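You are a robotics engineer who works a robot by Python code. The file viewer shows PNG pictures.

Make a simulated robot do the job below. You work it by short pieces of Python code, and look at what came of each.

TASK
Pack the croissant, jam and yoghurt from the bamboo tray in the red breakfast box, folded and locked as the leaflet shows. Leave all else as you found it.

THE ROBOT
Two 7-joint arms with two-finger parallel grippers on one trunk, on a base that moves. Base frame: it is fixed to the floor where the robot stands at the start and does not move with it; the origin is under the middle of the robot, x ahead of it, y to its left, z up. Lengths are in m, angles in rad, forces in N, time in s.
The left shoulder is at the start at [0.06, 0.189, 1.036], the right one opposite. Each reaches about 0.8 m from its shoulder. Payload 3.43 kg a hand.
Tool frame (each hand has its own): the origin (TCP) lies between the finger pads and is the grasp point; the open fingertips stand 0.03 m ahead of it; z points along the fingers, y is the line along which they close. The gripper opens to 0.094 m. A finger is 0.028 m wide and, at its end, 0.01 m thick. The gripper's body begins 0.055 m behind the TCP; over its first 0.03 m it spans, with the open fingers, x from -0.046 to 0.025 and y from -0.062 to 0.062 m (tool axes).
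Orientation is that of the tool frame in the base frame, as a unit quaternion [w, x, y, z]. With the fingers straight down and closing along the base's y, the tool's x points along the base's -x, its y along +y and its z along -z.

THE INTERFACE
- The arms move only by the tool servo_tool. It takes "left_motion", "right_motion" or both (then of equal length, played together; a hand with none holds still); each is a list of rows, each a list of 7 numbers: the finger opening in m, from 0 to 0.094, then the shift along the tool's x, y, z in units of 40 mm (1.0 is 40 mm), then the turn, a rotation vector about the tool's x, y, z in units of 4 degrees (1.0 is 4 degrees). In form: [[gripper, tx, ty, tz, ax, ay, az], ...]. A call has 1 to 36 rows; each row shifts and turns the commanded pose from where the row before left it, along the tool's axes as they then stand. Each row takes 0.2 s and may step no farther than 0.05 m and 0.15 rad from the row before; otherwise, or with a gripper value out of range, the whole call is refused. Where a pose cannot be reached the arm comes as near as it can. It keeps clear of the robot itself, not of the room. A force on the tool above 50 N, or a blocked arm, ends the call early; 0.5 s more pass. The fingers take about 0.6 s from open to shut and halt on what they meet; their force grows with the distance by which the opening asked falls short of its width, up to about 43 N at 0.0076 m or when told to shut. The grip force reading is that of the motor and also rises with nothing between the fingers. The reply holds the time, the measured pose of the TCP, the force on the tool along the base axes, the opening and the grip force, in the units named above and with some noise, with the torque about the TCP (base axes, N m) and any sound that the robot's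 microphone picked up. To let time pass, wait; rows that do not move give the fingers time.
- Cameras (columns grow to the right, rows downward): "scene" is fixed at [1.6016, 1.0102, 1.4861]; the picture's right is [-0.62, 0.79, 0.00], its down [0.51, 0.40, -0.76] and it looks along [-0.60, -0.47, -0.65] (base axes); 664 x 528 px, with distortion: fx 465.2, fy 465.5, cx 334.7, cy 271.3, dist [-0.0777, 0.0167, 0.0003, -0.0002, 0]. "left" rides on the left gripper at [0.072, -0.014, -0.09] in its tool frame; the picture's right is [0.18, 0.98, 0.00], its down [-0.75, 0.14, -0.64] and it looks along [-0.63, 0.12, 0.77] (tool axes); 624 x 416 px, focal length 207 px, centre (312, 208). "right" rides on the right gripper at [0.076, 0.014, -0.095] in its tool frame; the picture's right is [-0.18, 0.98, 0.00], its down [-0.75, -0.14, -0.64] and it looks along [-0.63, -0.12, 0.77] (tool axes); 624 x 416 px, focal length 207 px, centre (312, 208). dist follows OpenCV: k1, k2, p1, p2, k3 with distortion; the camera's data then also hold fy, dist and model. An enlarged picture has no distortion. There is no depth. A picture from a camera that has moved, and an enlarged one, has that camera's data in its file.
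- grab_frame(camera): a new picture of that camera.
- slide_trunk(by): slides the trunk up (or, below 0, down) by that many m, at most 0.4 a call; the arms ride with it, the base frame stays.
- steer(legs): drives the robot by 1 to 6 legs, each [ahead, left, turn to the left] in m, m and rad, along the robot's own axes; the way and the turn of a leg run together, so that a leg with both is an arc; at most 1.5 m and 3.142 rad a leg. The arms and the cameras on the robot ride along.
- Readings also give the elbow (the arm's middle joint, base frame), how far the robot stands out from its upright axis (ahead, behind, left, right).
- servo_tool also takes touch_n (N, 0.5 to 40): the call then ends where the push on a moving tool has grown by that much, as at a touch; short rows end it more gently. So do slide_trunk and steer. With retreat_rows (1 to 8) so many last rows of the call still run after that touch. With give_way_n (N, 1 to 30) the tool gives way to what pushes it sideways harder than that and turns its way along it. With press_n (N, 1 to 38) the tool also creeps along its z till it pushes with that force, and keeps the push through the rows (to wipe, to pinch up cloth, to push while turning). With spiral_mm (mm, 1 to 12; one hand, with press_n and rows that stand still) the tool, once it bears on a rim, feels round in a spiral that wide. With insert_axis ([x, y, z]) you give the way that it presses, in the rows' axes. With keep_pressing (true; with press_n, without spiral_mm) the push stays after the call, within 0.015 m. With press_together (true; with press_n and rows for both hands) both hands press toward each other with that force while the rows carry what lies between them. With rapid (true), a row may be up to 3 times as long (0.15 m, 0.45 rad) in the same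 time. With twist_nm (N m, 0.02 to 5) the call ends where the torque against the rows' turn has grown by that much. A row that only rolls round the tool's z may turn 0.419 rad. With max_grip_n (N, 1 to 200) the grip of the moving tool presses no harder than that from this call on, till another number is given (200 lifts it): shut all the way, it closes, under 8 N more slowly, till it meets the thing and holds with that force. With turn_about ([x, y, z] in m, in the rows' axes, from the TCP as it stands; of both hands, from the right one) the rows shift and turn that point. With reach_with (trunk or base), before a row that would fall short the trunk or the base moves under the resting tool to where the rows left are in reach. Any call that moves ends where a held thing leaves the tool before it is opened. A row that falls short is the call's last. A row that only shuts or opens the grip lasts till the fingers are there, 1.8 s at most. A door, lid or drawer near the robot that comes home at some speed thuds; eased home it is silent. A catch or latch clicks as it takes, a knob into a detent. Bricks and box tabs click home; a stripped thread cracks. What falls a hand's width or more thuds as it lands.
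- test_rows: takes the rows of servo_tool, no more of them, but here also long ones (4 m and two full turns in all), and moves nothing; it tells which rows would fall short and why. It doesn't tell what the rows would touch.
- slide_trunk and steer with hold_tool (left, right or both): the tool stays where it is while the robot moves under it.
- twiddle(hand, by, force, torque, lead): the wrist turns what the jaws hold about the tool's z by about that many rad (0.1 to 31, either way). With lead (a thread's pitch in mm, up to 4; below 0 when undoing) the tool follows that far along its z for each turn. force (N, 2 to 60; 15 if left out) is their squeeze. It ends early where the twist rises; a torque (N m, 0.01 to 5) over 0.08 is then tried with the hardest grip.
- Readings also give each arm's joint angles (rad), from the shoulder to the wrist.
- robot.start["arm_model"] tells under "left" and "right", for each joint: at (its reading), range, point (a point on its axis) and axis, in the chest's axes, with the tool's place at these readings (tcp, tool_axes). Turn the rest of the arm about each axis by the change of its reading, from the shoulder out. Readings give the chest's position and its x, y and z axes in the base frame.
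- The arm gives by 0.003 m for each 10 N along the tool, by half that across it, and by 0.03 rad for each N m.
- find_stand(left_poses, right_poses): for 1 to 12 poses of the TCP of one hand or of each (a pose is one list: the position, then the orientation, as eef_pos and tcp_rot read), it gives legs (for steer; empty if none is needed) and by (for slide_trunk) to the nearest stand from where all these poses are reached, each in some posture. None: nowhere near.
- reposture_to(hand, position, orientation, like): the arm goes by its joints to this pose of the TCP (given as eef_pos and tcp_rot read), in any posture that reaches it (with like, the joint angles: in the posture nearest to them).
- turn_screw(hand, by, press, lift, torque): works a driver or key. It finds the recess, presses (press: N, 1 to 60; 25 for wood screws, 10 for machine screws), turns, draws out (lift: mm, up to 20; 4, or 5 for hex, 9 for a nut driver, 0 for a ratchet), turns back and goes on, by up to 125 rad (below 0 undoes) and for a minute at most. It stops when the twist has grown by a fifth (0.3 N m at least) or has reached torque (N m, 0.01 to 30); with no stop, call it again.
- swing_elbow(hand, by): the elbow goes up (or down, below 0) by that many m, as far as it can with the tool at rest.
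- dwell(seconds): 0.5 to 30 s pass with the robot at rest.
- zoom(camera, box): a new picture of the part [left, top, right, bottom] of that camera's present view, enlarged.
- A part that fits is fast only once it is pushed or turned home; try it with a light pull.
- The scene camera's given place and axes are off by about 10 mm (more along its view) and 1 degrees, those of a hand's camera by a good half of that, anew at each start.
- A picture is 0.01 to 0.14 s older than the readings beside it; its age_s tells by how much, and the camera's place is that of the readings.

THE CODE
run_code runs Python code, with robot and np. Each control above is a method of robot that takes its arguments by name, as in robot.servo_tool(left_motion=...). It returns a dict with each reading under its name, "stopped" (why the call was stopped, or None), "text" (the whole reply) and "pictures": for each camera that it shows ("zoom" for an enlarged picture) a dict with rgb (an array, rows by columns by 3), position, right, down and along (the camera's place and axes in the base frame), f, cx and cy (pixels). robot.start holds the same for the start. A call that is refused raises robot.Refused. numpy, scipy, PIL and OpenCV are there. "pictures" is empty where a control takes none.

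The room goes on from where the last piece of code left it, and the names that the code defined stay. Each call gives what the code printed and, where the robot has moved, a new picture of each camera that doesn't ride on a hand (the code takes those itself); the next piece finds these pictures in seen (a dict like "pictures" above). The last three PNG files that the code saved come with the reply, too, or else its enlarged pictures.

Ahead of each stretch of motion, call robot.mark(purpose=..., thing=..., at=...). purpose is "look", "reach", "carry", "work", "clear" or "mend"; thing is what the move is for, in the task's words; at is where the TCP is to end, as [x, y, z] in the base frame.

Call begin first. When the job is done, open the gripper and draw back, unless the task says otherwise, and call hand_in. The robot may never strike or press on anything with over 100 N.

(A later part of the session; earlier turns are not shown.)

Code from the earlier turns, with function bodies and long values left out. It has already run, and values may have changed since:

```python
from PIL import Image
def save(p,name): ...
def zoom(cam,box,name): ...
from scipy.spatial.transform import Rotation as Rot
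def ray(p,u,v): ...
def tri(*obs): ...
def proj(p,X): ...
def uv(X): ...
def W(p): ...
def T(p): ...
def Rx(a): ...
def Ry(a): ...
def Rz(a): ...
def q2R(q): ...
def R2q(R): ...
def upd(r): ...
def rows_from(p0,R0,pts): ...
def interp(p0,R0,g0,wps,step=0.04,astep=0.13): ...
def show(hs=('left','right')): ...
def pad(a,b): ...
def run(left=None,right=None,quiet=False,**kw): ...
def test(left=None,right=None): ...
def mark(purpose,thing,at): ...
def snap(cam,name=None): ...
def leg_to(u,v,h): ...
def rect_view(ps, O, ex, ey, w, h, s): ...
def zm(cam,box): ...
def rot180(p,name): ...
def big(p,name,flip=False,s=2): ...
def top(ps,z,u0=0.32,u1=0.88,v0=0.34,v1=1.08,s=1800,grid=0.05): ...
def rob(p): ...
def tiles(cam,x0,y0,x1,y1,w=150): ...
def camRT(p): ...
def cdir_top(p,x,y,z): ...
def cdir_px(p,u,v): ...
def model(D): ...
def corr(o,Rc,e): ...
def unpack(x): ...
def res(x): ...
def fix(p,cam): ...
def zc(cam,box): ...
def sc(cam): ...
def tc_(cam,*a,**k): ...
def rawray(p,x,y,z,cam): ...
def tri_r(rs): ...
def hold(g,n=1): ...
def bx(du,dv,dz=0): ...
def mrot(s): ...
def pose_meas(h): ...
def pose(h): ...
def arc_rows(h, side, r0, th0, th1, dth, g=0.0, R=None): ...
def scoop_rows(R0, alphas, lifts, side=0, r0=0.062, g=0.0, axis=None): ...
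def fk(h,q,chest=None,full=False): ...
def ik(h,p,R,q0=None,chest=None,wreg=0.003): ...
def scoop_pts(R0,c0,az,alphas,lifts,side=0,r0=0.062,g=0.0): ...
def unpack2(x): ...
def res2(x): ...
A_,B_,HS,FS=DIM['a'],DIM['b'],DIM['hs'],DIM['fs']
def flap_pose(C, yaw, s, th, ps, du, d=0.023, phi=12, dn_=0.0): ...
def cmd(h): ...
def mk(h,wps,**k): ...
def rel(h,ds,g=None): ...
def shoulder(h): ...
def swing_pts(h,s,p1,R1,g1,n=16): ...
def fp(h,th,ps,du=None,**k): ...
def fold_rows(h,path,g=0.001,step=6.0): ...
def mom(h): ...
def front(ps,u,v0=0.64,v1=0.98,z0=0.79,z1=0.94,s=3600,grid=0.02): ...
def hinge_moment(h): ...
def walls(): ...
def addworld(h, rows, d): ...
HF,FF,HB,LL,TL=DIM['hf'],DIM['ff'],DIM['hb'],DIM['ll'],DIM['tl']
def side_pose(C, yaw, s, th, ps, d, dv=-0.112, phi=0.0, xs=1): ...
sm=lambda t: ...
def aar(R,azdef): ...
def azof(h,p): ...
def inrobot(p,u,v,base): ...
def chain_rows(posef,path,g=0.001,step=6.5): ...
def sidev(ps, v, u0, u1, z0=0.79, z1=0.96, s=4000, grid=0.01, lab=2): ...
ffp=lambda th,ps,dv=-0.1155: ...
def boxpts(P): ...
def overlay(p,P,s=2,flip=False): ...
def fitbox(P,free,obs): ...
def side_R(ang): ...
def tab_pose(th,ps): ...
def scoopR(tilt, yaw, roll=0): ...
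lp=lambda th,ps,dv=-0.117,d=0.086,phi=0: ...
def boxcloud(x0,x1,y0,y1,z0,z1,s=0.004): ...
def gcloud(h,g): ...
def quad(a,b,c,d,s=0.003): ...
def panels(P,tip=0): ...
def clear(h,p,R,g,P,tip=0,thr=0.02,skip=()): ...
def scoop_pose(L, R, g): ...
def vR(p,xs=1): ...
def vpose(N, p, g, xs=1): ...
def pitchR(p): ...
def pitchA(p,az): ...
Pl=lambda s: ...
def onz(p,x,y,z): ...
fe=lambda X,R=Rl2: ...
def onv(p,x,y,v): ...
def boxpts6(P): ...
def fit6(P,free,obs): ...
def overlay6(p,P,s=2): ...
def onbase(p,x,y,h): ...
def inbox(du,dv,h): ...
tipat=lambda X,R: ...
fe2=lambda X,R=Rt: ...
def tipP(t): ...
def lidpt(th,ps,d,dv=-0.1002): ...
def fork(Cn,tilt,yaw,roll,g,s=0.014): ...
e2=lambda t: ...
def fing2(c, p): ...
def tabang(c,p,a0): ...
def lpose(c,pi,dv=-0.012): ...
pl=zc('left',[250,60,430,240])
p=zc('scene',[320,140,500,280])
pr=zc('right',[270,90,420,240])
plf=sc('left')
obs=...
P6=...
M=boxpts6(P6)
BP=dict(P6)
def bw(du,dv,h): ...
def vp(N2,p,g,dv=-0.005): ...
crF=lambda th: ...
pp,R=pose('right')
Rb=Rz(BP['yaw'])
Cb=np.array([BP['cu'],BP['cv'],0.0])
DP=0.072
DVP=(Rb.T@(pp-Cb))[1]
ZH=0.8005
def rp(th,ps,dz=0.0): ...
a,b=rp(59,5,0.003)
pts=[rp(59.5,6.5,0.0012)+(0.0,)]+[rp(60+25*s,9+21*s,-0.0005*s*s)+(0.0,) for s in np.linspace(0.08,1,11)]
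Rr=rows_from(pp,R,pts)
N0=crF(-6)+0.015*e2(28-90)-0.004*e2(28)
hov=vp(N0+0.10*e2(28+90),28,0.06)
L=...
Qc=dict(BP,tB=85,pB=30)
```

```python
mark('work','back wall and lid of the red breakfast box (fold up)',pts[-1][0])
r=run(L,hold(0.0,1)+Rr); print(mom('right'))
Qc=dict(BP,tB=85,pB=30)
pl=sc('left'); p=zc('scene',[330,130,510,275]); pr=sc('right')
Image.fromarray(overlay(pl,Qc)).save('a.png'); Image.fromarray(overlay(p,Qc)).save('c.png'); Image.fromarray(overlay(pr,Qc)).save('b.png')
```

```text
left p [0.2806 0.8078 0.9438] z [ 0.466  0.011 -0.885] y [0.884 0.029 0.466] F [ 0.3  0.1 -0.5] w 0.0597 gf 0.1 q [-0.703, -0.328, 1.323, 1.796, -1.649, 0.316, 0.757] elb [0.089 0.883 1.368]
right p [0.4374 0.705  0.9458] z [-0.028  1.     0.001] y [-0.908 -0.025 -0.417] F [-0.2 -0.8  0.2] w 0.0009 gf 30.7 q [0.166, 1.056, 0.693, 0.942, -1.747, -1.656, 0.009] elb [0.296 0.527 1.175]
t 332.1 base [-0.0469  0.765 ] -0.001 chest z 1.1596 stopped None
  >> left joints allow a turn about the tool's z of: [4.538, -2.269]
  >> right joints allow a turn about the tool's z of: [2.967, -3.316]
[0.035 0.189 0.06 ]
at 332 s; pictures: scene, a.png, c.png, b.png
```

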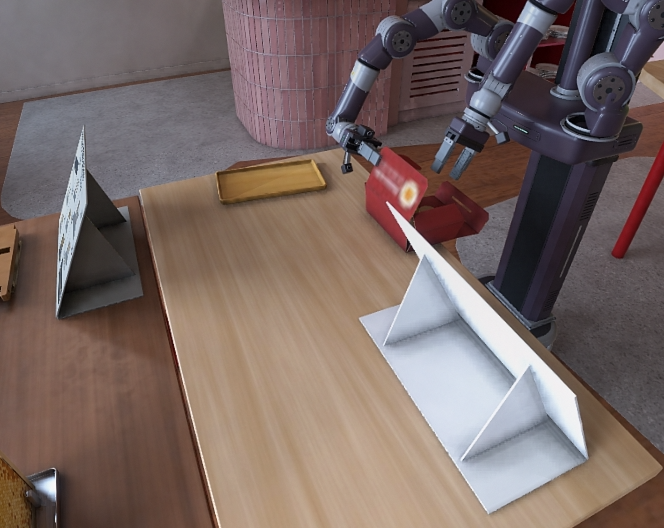

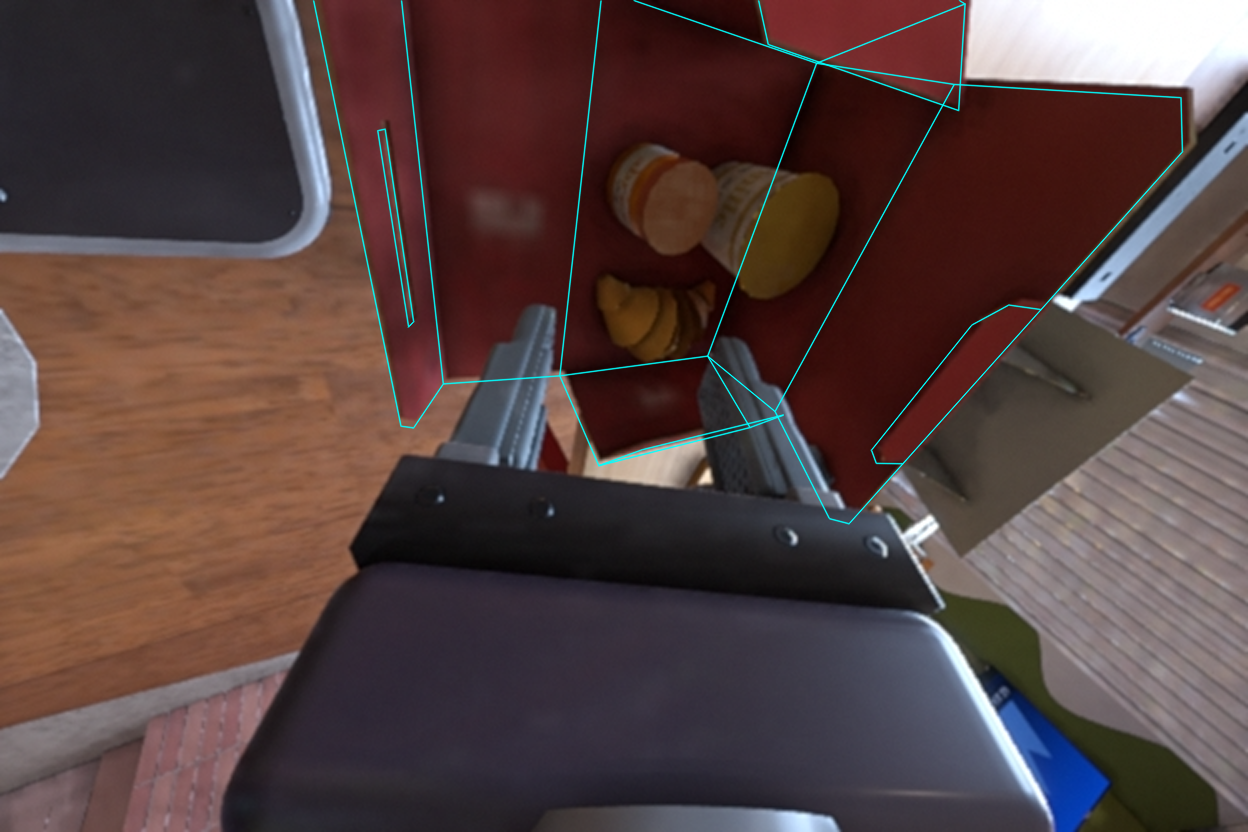

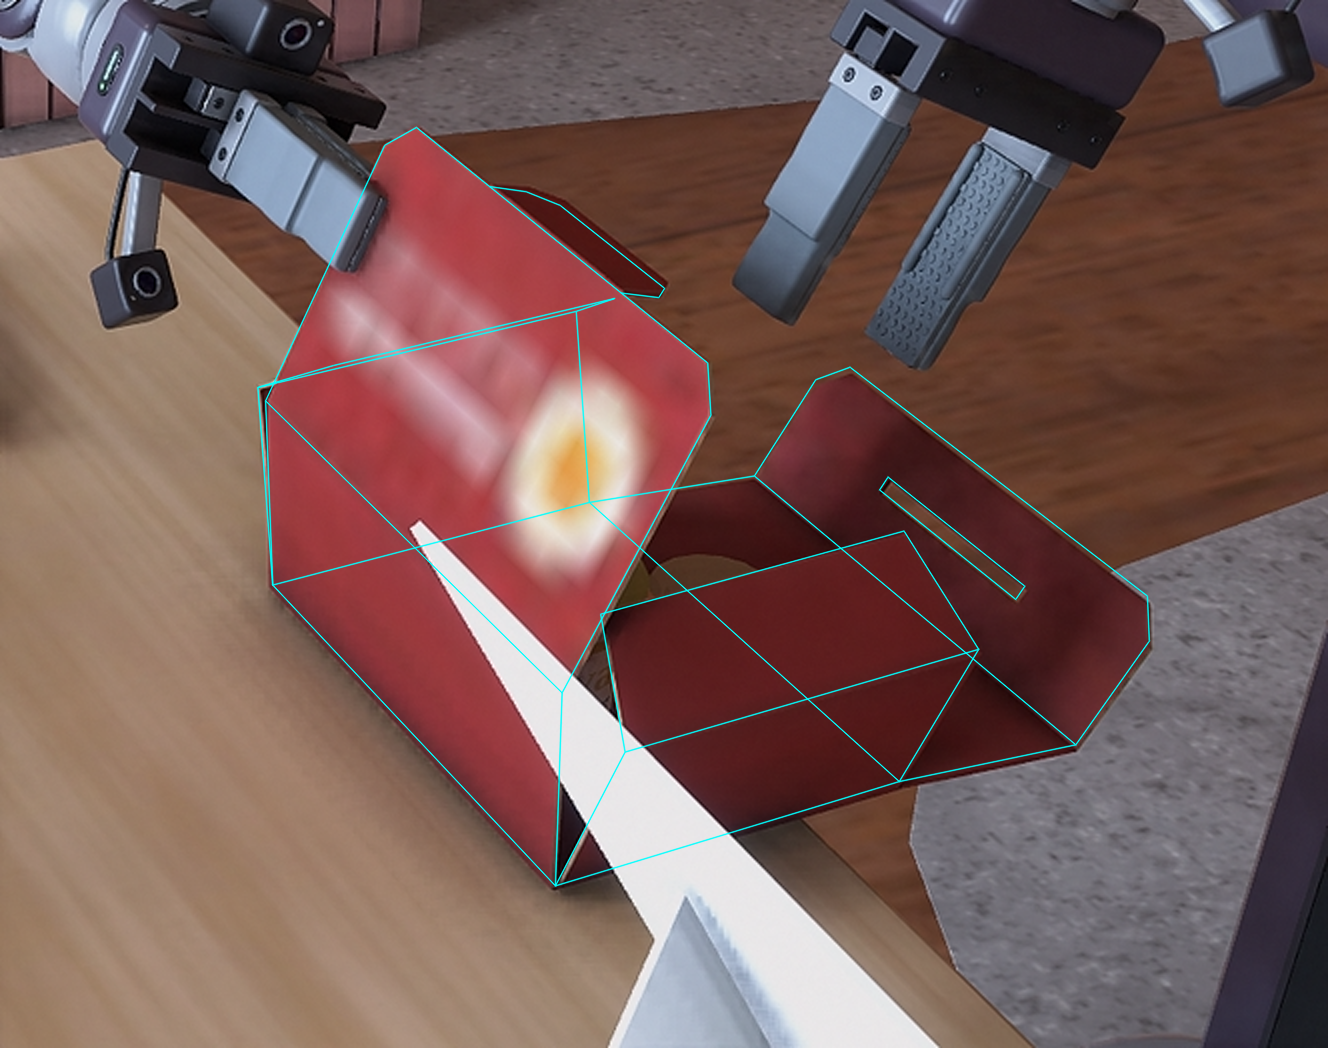

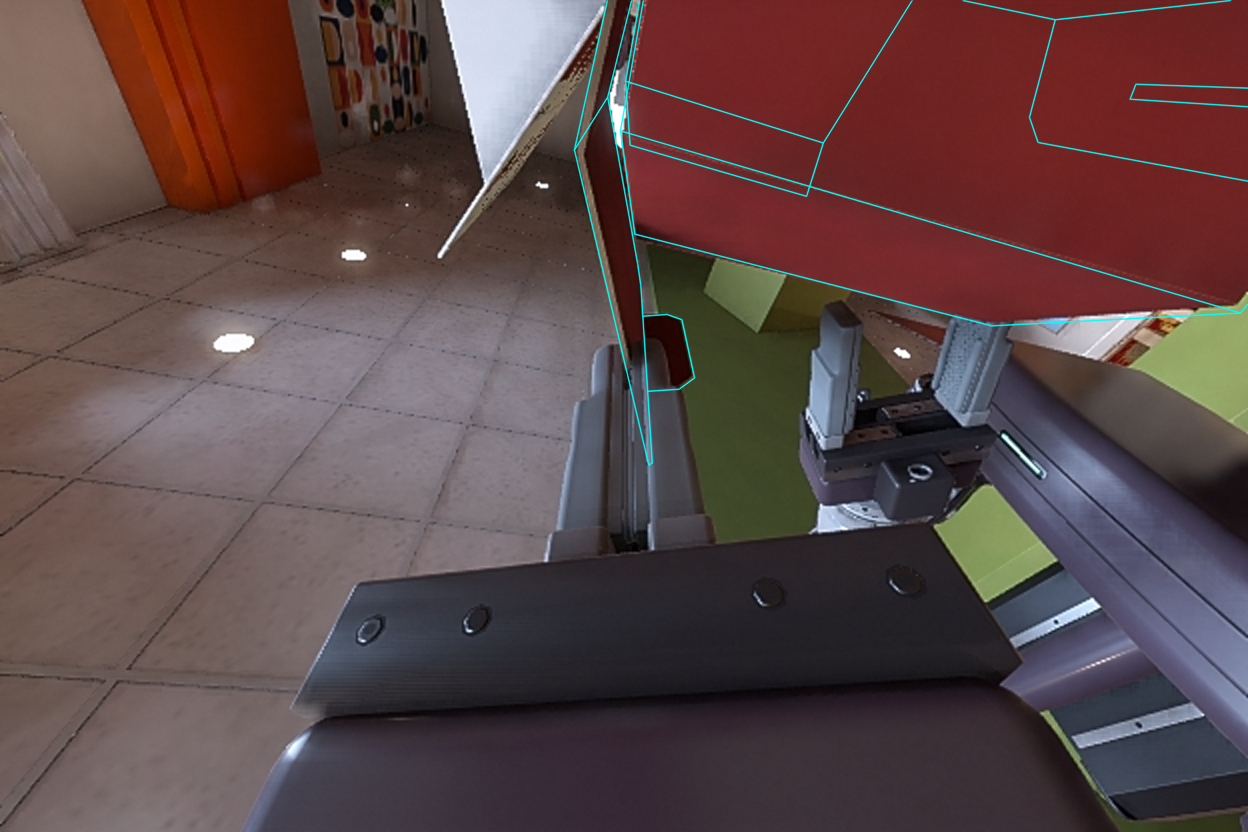

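```python
def vN(th,p,h,gap=0.0):
    c=crF(th); z=e2(p-90); y=e2(p); dn=np.array([np.cos(np.radians(th)),-np.sin(np.radians(th))]); no=np.array([-np.sin(np.radians(th)),-np.cos(np.radians(th))])
    if th<=90-p: return c+h*z-(0.001+gap)*y
    return c+h/np.cos(np.radians(th+p-90))*dn+(0.001+gap)*no
ph0=[vp(vN(-6,28,-0.065,0.013),28,0.07),vp(vN(-6,28,0.013,0.009),28,0.07),vp(vN(-6,28,0.016,0.002),28,0.07)]
ph1=[vp(vN(th,p,h,-0.0005),p,0.07) for th,p,h in[(0,28,0.016),(8,29,0.015),(17,30,0.014),(26,32,0.013),(35,35,0.012),(44,38,0.011),(53,42,0.010),(62,46,0.009),(70,49,0.008),(76,51,0.007),(80,52,0.0065)]]
ph2=[vp(vN(80,52,0.0065),52,0.03),vp(vN(90,46,0.013),46,0.026)]
sh=np.array([0.07,0,0])
L=mk('left',[(a+sh,b,c) for a,b,c in ph0+ph1+ph2]); print(len(L)); test(L)
for q0 in(None,[-0.6,0.6,0.3,2.2,0.5,-0.6,-1.4]):
    q=q0
    for w in[ph0[0],ph0[2],ph1[4],ph1[8],ph1[10],ph2[1]]:
        q,e=ik('left',w[0]+sh,w[1],q0=q); print(w[0].round(3),q.round(2),round(e,4))
    print()
```

```text
18
every row is in reach
[0.215 0.806 0.887] [-0.69 -0.29  1.63  1.5  -1.81  0.32  0.9 ] 0.0001
[0.263 0.807 0.82 ] [-0.57  0.11  1.65  1.13 -2.1   0.31  1.09] 0.0001
[0.273 0.807 0.881] [-0.59 -0.12  1.62  1.33 -2.08  0.39  1.08] 0.0
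[0.295 0.808 0.912] [-0.63 -0.16  1.65  1.36 -2.26  0.64  1.27] 0.0001
[0.305 0.808 0.915] [-0.62 -0.13  1.65  1.34 -2.3   0.7   1.3 ] 0.0
[0.306 0.808 0.891] [-0.59 -0.04  1.61  1.28 -2.3   0.59  1.28] 0.0

[0.215 0.806 0.887] [-0.69  0.63  0.39  2.3   0.54 -0.65 -1.36] 0.0
[0.263 0.807 0.82 ] [-0.57  0.88  0.39  2.05  0.45 -0.65 -1.39] 0.0
[0.273 0.807 0.881] [-0.59  0.72  0.37  2.19  0.53 -0.73 -1.45] 0.0
[0.295 0.808 0.912] [-0.63  0.71  0.41  2.2   0.58 -1.   -1.44] 0.0
[0.305 0.808 0.915] [-0.62  0.72  0.42  2.18  0.58 -1.06 -1.44] 0.0
[0.306 0.808 0.891] [-0.59  0.76  0.4   2.14  0.54 -0.93 -1.46] 0.0
at 332 s; pictures: scene
```

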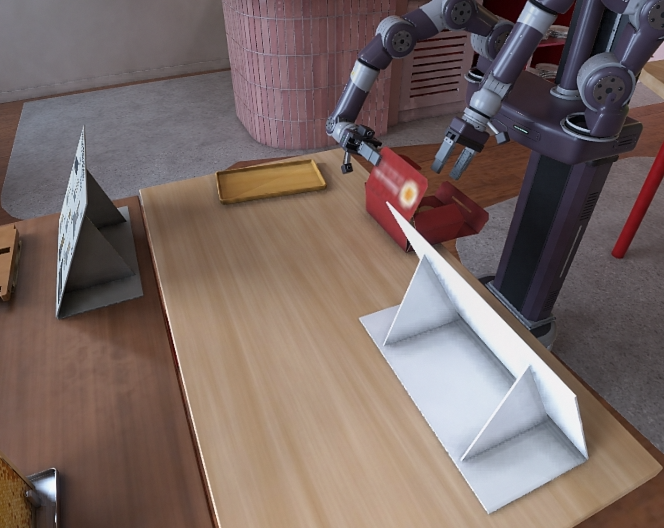

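```python
mark('reach','front wall of the red breakfast box',ph0[0][0])
r=upd(robot.steer(legs=[[-0.07,0,0]],hold_tool='right')); show(); print(r['stopped'],mom('right'))
pl=sc('left'); p=zc('scene',[330,130,510,275])
Image.fromarray(overlay(pl,Qc)).save('a.png'); Image.fromarray(overlay(p,Qc)).save('c.png')
```

```text
left p [0.2116 0.8064 0.9437] z [ 0.464  0.012 -0.886] y [0.885 0.03  0.464] F [ 0.2 -0.8 -0.2] w 0.0597 gf 0.1 q [-0.703, -0.328, 1.323, 1.796, -1.649, 0.316, 0.757] elb [0.018 0.884 1.367]
right p [0.438  0.7049 0.945 ] z [-0.032  0.999  0.003] y [-0.908 -0.027 -0.417] F [-0.9  0.1 -0.3] w 0.0009 gf 30.8 q [0.141, 1.351, 0.421, 0.656, -1.702, -1.686, 0.274] elb [0.243 0.53  1.13 ]
t 334.3 base [-0.114   0.7583] -0.003 chest z 1.1598 stopped None
None [0.081 0.168 0.11 ]
at 334 s; pictures: scene, a.png, c.png
```

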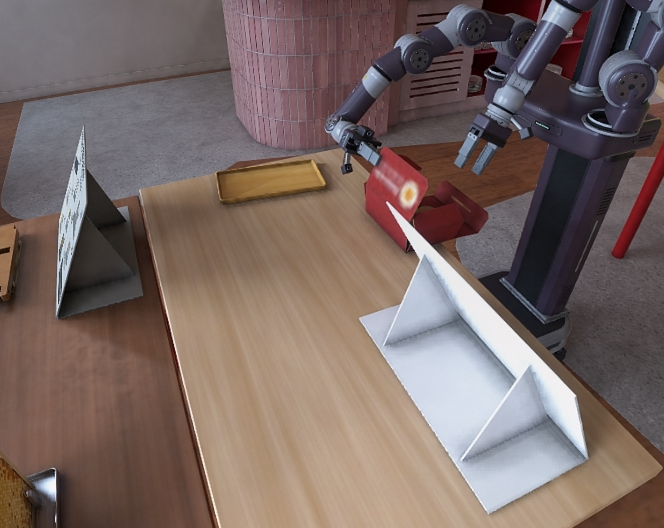

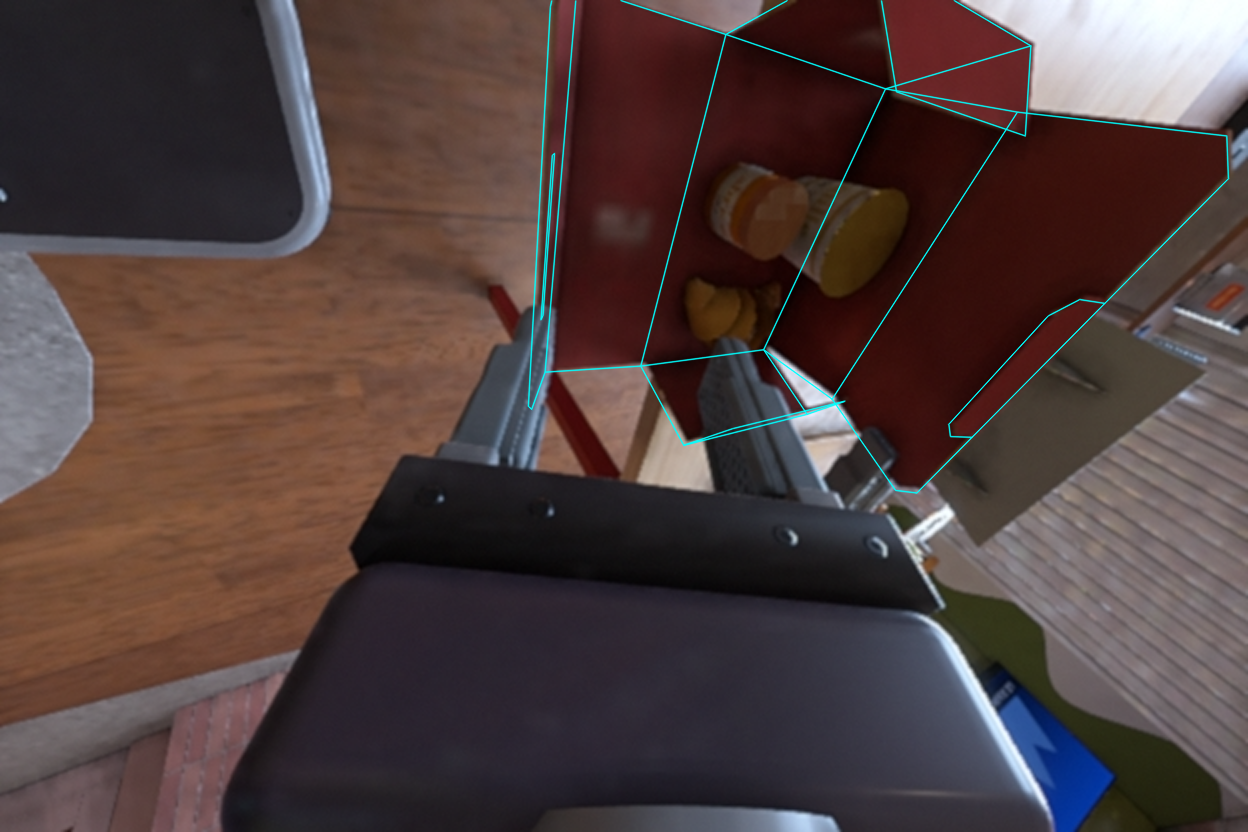

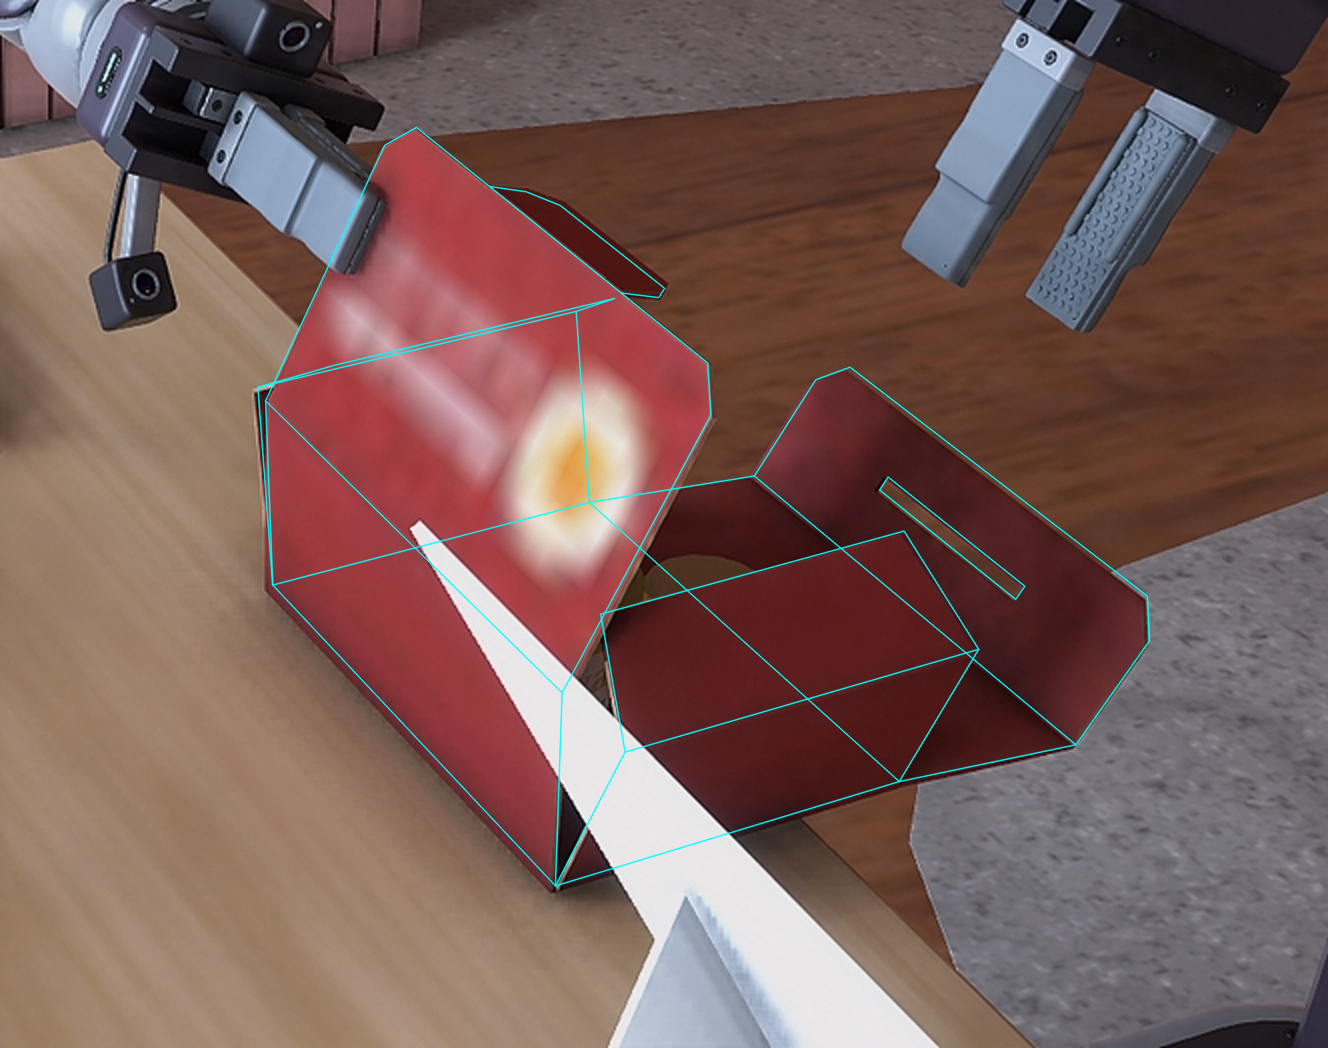

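```python
BP['cu']=0.389
ph0=[vp(vN(-6,28,-0.065,0.014),28,0.07),vp(vN(-6,28,0.010,0.010),28,0.07),vp(vN(-6,28,0.016,0.002),28,0.07)]
ph1=[vp(vN(th,p,h,-0.0005),p,0.07) for th,p,h in[(0,28,0.016),(8,29,0.015),(17,30,0.014),(26,32,0.013),(35,35,0.012),(44,38,0.011),(53,42,0.010),(62,46,0.009),(70,49,0.008),(76,51,0.007),(80,52,0.0065)]]
L=mk('left',[ph0[0]+(0.025,),ph0[1]+(0.02,),ph0[2]+(0.006,)]+[w+(0.008,) for w in ph1[:5]]); print(len(L)); test(L)
mark('work','front wall of the red breakfast box (fold up)',ph1[4][0])
r=run(L); show(['right'])
Qc=dict(BP,tB=85,pB=30,tF=35)
pl=sc('left'); p=zc('scene',[330,130,510,275])
Image.fromarray(overlay(pl,Qc)).save('a.png'); Image.fromarray(overlay(p,Qc)).save('c.png')
```

```text
19
every row is in reach
left p [0.274  0.8057 0.881 ] z [ 0.572  0.015 -0.82 ] y [0.82  0.025 0.572] F [ 0.3  0.6 -0.9] w 0.0696 gf 0.4 q [-0.6, 0.01, 1.428, 1.477, -2.246, 0.445, 1.267] elb [0.076 0.861 1.306]
t 338.5 base [-0.1139  0.7584] -0.003 chest z 1.1602 stopped None
  >> left joints allow a turn about the tool's z of: [4.712, -1.92]
right p [0.4377 0.7048 0.9453] z [-0.033  0.999  0.002] y [-0.91  -0.029 -0.414] F [ 0.1 -0.4 -1.2] w 0.0009 gf 30.1 q [0.143, 1.351, 0.421, 0.656, -1.705, -1.686, 0.278] elb [0.24  0.531 1.128]
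t 338.5 base [-0.1139  0.7584] -0.003 chest z 1.1602 stopped None
at 339 s; pictures: scene, a.png, c.png
```

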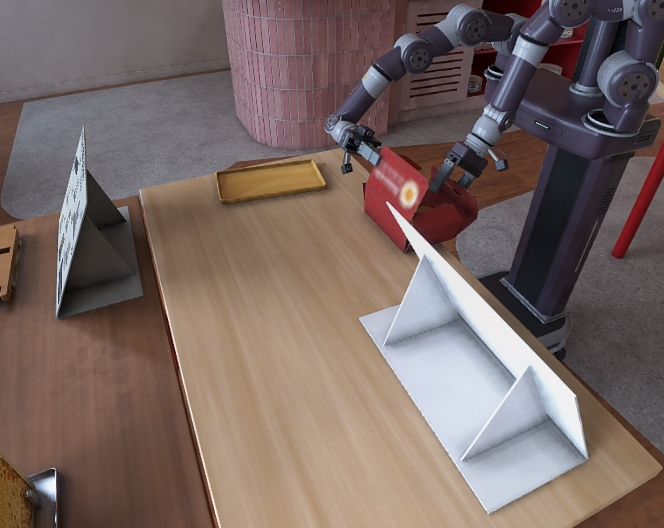

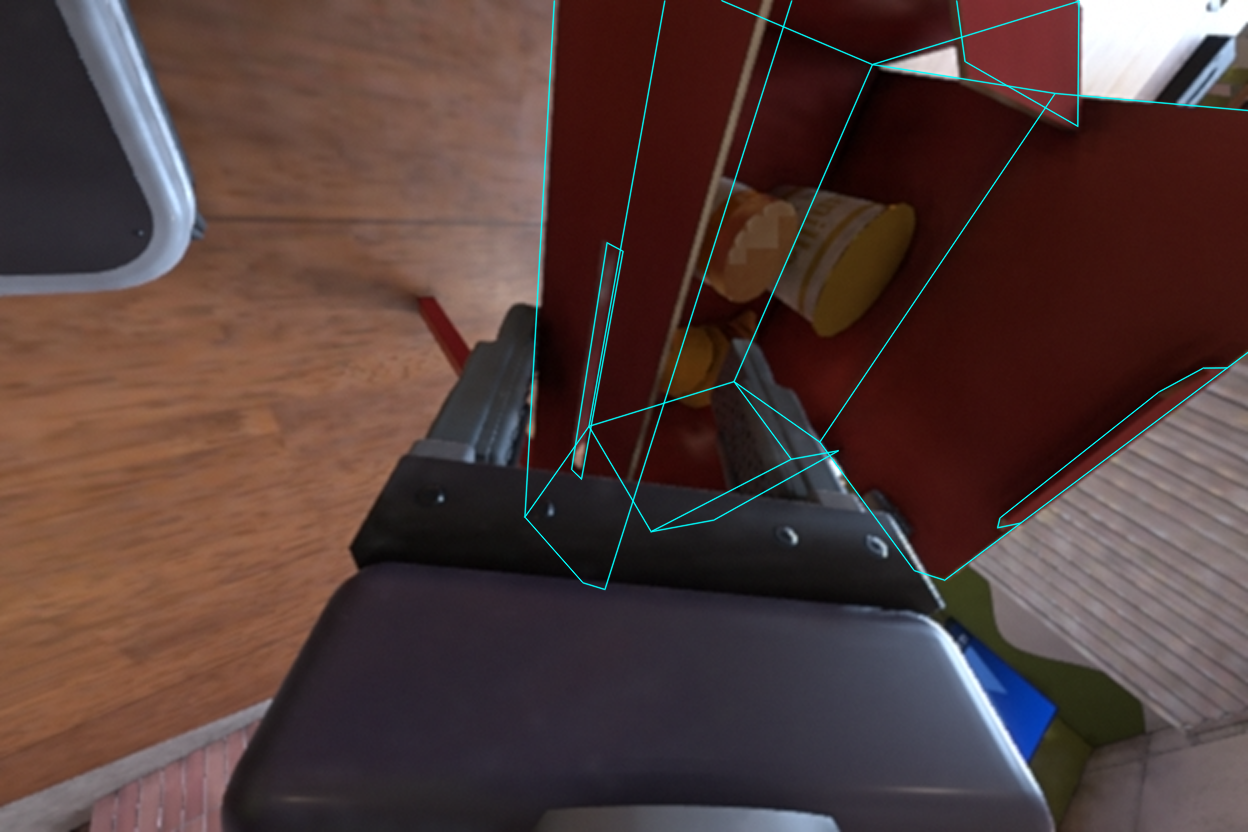

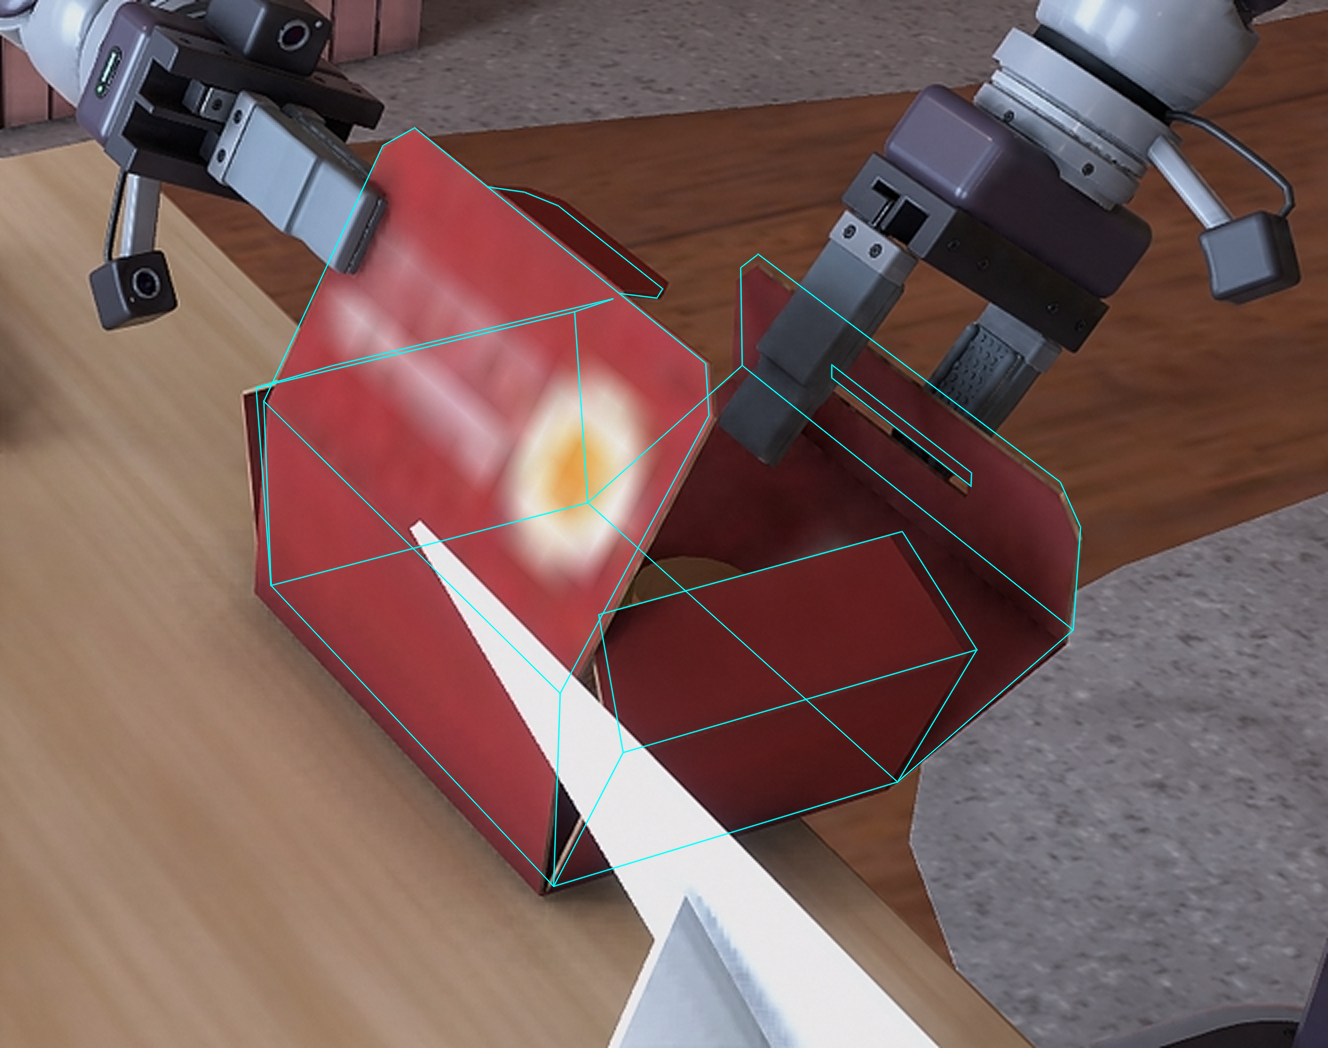

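```python
plz=zc('left',[230,0,430,200])
obs=[(p,2,{'BL':(544,892),'BR':(256,592),'FL':(890,786),'ffcL':(1067,642),'ff1L':(1079,536),'ff2L':(1062,491),'ff1R':(735,279),'ff2R':(755,265),'ffcR':(735,374),'crBR':(244,393),'tipFL':(894,534),'crFL':(967,654),'lid2R':(415,128),'lid1R':(383,146),'lid2L':(708,365),'lid1L':(712,420)}),
     (pl,2,{'BL':(877,68),'tipBL':(960,79),'crBL':(1081,127)})]
Q=fitbox(dict(BP,tB=87,pB=28,tF=32),['cu','cv','yaw','tB','pB','tF','pF','tL','pL','tR'],obs)
Image.fromarray(overlay(pl,Q)).save('a.png'); Image.fromarray(overlay(p,Q)).save('c.png')
pp,R=pose('left'); M=boxpts(Q); print('crease in left tool',R.T@((M['ffcL']+M['ffcR'])/2-pp),'flap tip',R.T@((M['ff2L']+M['ff2R'])/2-pp))
```

```text
{'cu': 0.3901, 'cv': 0.8159, 'yaw': 2.2004, 'tL': 77.619, 'pL': 112.9486, 'tR': 70.107, 'pR': 71.8475, 'tF': 30.8546, 'pF': 70.4851, 'tB': 85.0332, 'pB': 30.9671, 'xB': 83.5114} rms mm 6.9
crease in left tool [ 0.0056 -0.0391  0.0212] flap tip [ 0.0056  0.001  -0.0172]
at 339 s; pictures: a.png, c.png
```

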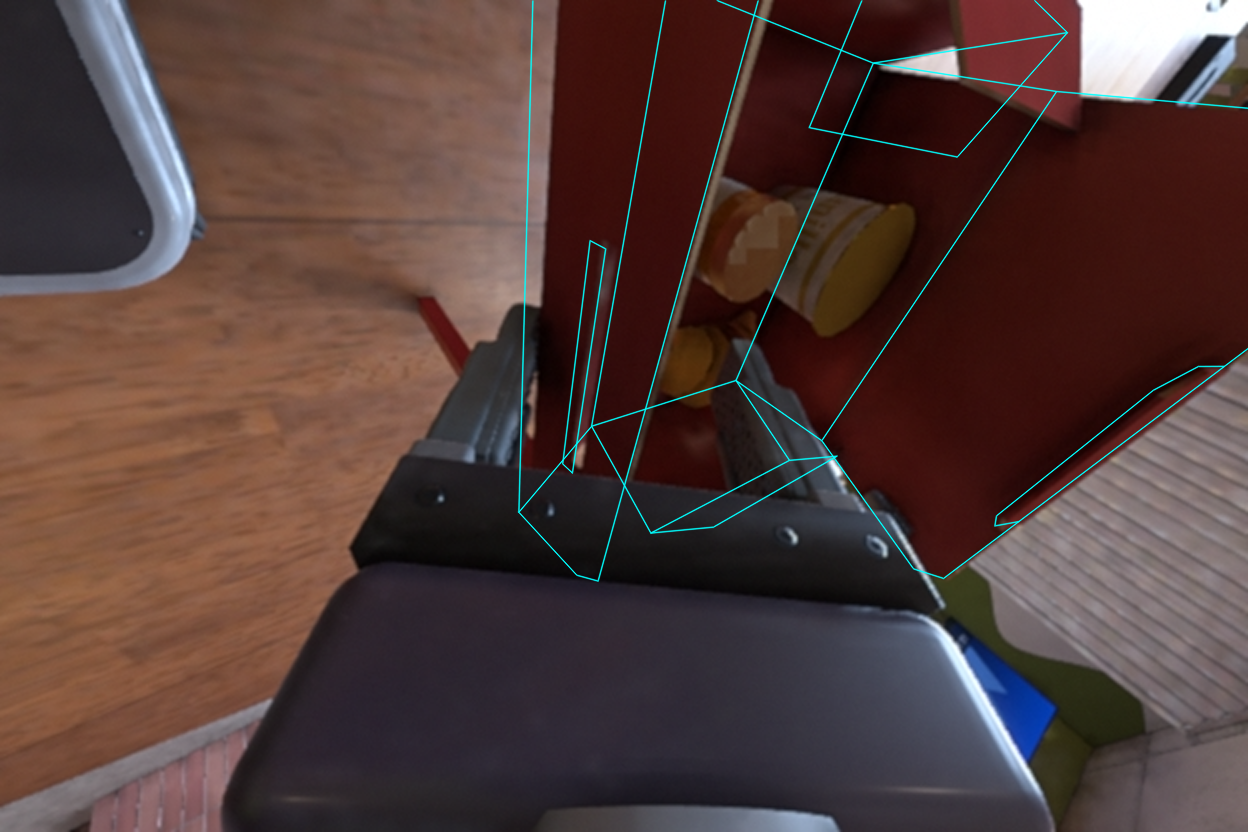

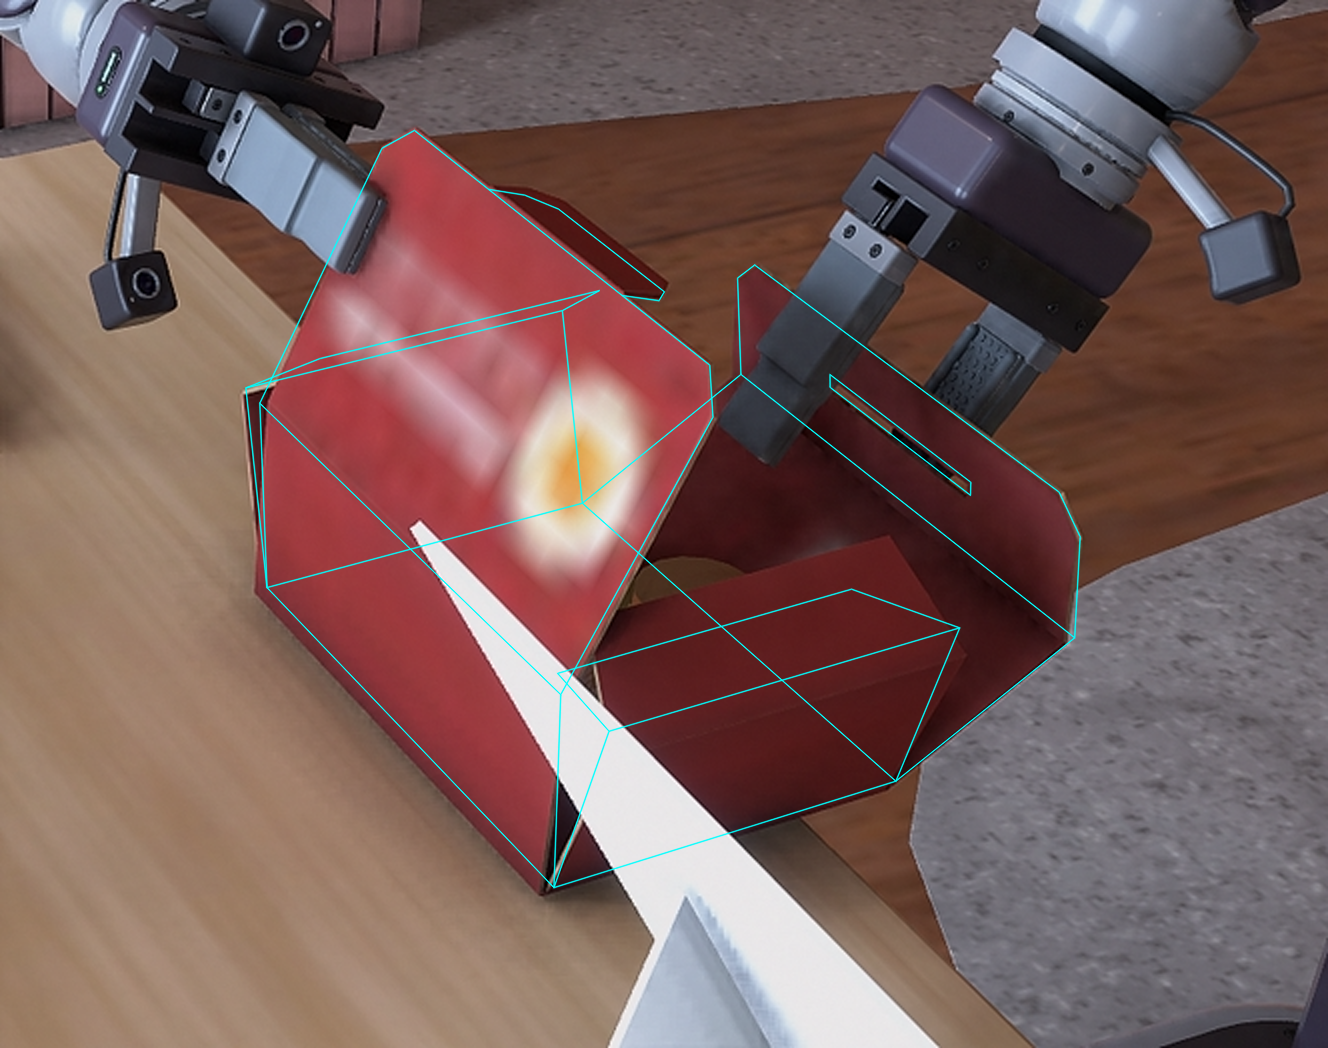

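```python
obs[1]=(pl,2,{'BL':(877,68),'tipFL':(960,79),'tipBL':(1081,127)})
Q=fitbox(dict(BP,tB=87,pB=28,tF=32),['cu','cv','yaw','tB','pB','tF','pF','tL','pL','tR'],obs)
Image.fromarray(overlay(pl,Q)).save('a.png'); Image.fromarray(overlay(p,Q)).save('c.png')
pp,R=pose('left'); M=boxpts(Q); print('crease in left tool',R.T@((M['ffcL']+M['ffcR'])/2-pp),'flap tip',R.T@((M['ff2L']+M['ff2R'])/2-pp))
```

```text
{'cu': 0.3939, 'cv': 0.8163, 'yaw': 2.1122, 'tL': 70.6215, 'pL': 72.1829, 'tR': 74.3325, 'pR': 71.8475, 'tF': 30.731, 'pF': 66.9541, 'tB': 87.4932, 'pB': 28.5585, 'xB': 83.5114} rms mm 0.57
crease in left tool [ 0.0062 -0.0362  0.0234] flap tip [ 0.0061  0.0014 -0.0175]
at 339 s; pictures: a.png, c.png
```

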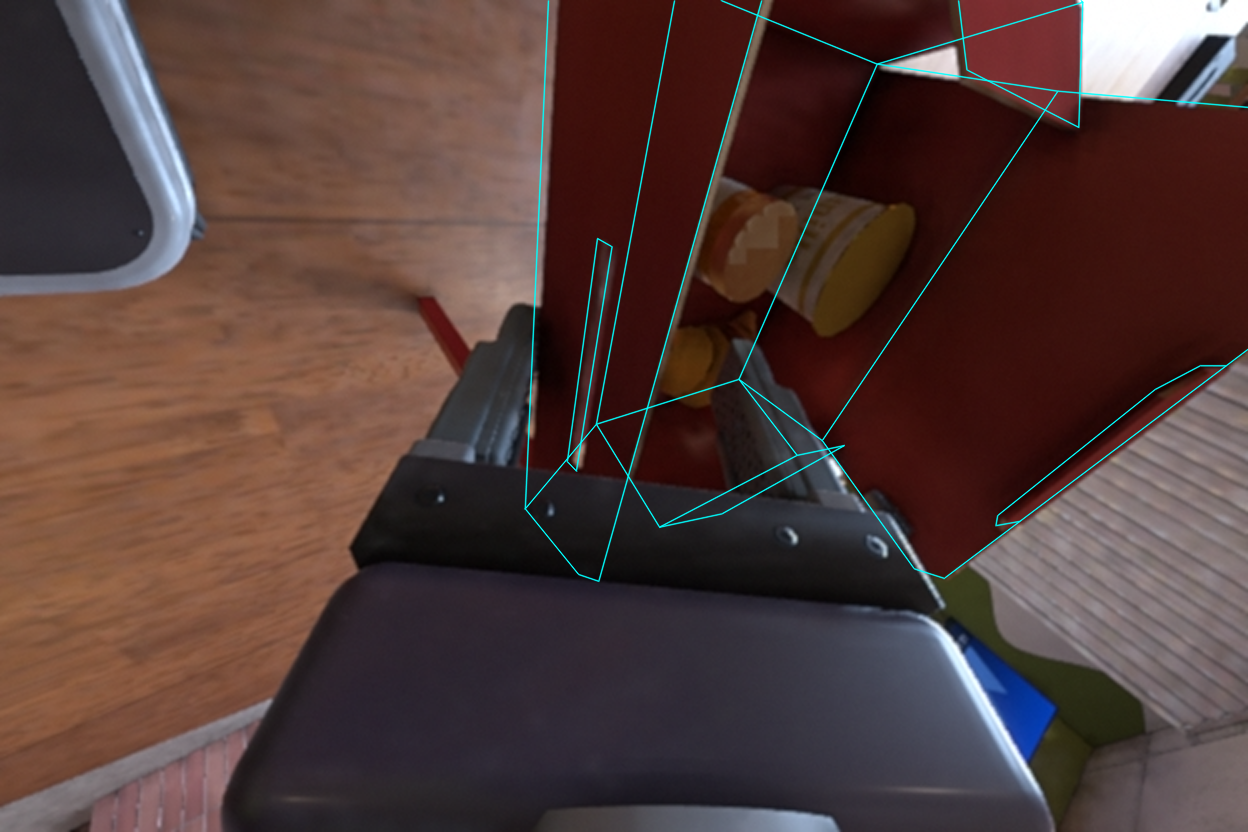

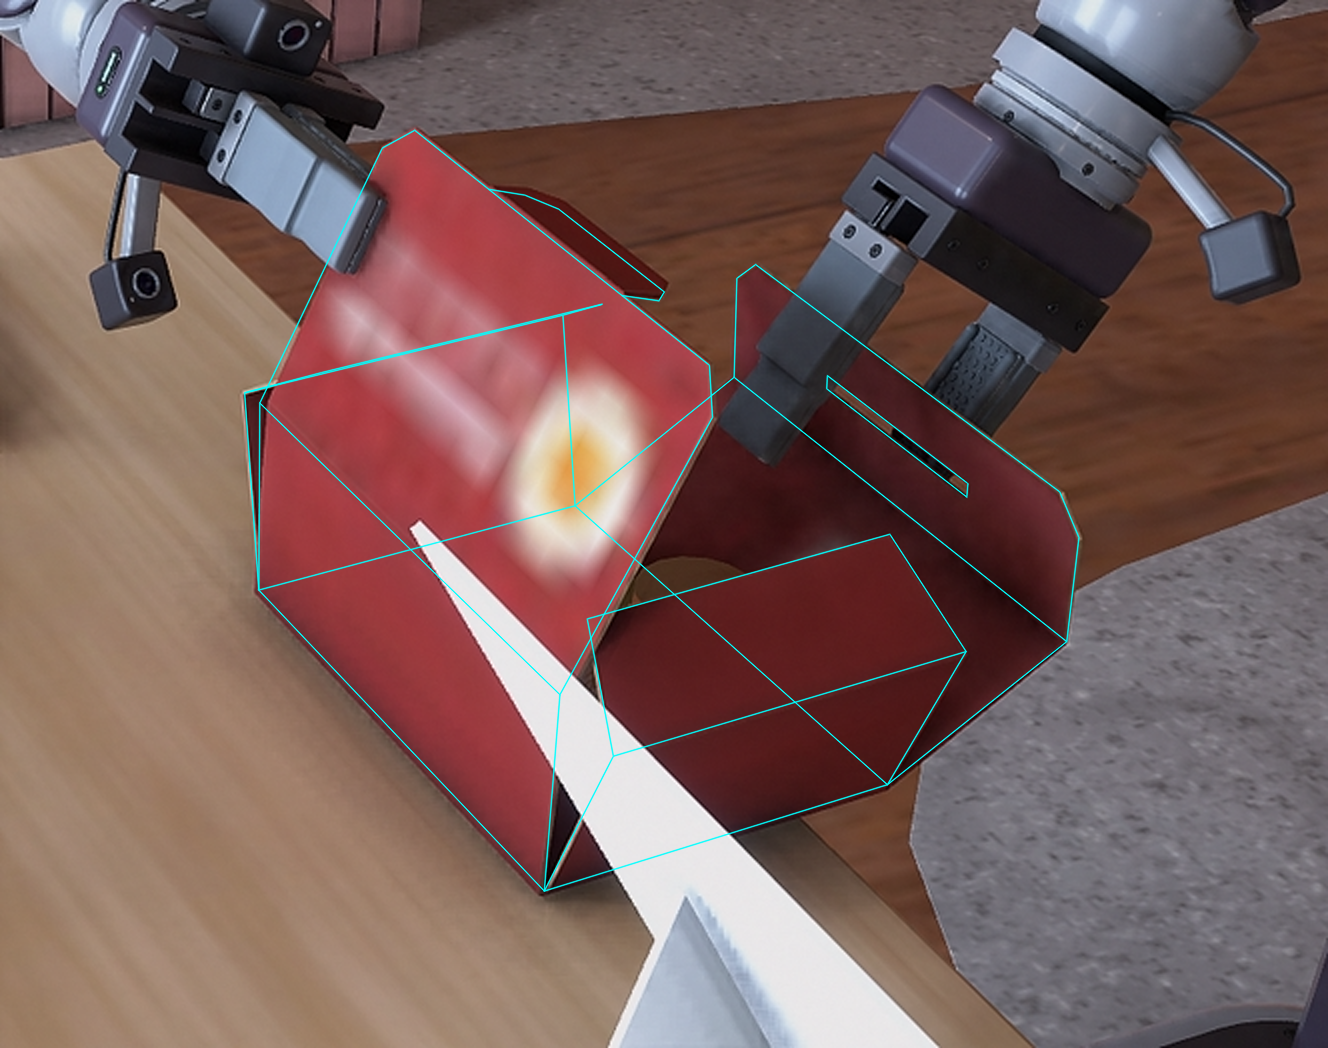

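```python
BP=dict(Q)
ph1=[vp(vN(th,p,h,0.0),p,0.07) for th,p,h in[(37,36,0.0085),(45,39,0.0098),(53,42,0.0105),(62,46,0.010),(70,49,0.009),(76,51,0.008),(80,52,0.0074)]]
L=mk('left',[w+(0.007,) for w in ph1]); print(len(L))
pp,R=pose('right'); a,b=rp(84,32,-0.0007); print(a-pp,np.degrees(Rot.from_matrix(R.T@b).as_rotvec()))
Rr=rel('right',[np.array([a[0]-pp[0],0,-0.0003])*s for s in(0.25,0.5,0.75,1)],0.0)
test(L,Rr)
mark('work','front wall of the red breakfast box (fold up)',ph1[-1][0])
r=run(L,Rr)
Qc=dict(BP,tB=84,pB=32,tF=80)
pl=sc('left'); p=zc('scene',[350,140,490,255]); pr=sc('right')
Image.fromarray(overlay(pl,Qc)).save('a.png'); Image.fromarray(overlay(p,Qc)).save('c.png'); Image.fromarray(overlay(pr,Qc)).save('b.png')
```

```text
11
[ 0.0074 -0.0001 -0.0007] [-0.2561 -0.0089 -1.5315]
every row is in reach
left p [0.3082 0.8104 0.915 ] z [ 0.786  0.026 -0.618] y [0.617 0.018 0.786] F [-2.6 -0.2  0. ] w 0.0699 gf 0.3 q [-0.62, -0.012, 1.52, 1.417, -2.356, 0.745, 1.375] elb [0.071 0.856 1.296]
right p [0.4449 0.7026 0.9453] z [-0.028  1.     0.001] y [-0.909 -0.025 -0.416] F [ 1.8 -0.3  0. ] w 0.0009 gf 30.9 q [0.141, 1.403, 0.379, 0.613, -1.696, -1.686, 0.309] elb [0.241 0.531 1.119]
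t 341.2 base [-0.1139  0.7584] -0.003 chest z 1.1624 stopped None
  >> left joints allow a turn about the tool's z of: [4.538, -1.745]
  >> right joints allow a turn about the tool's z of: [2.618, -3.491]
at 341 s; pictures: scene, a.png, c.png, b.png
```

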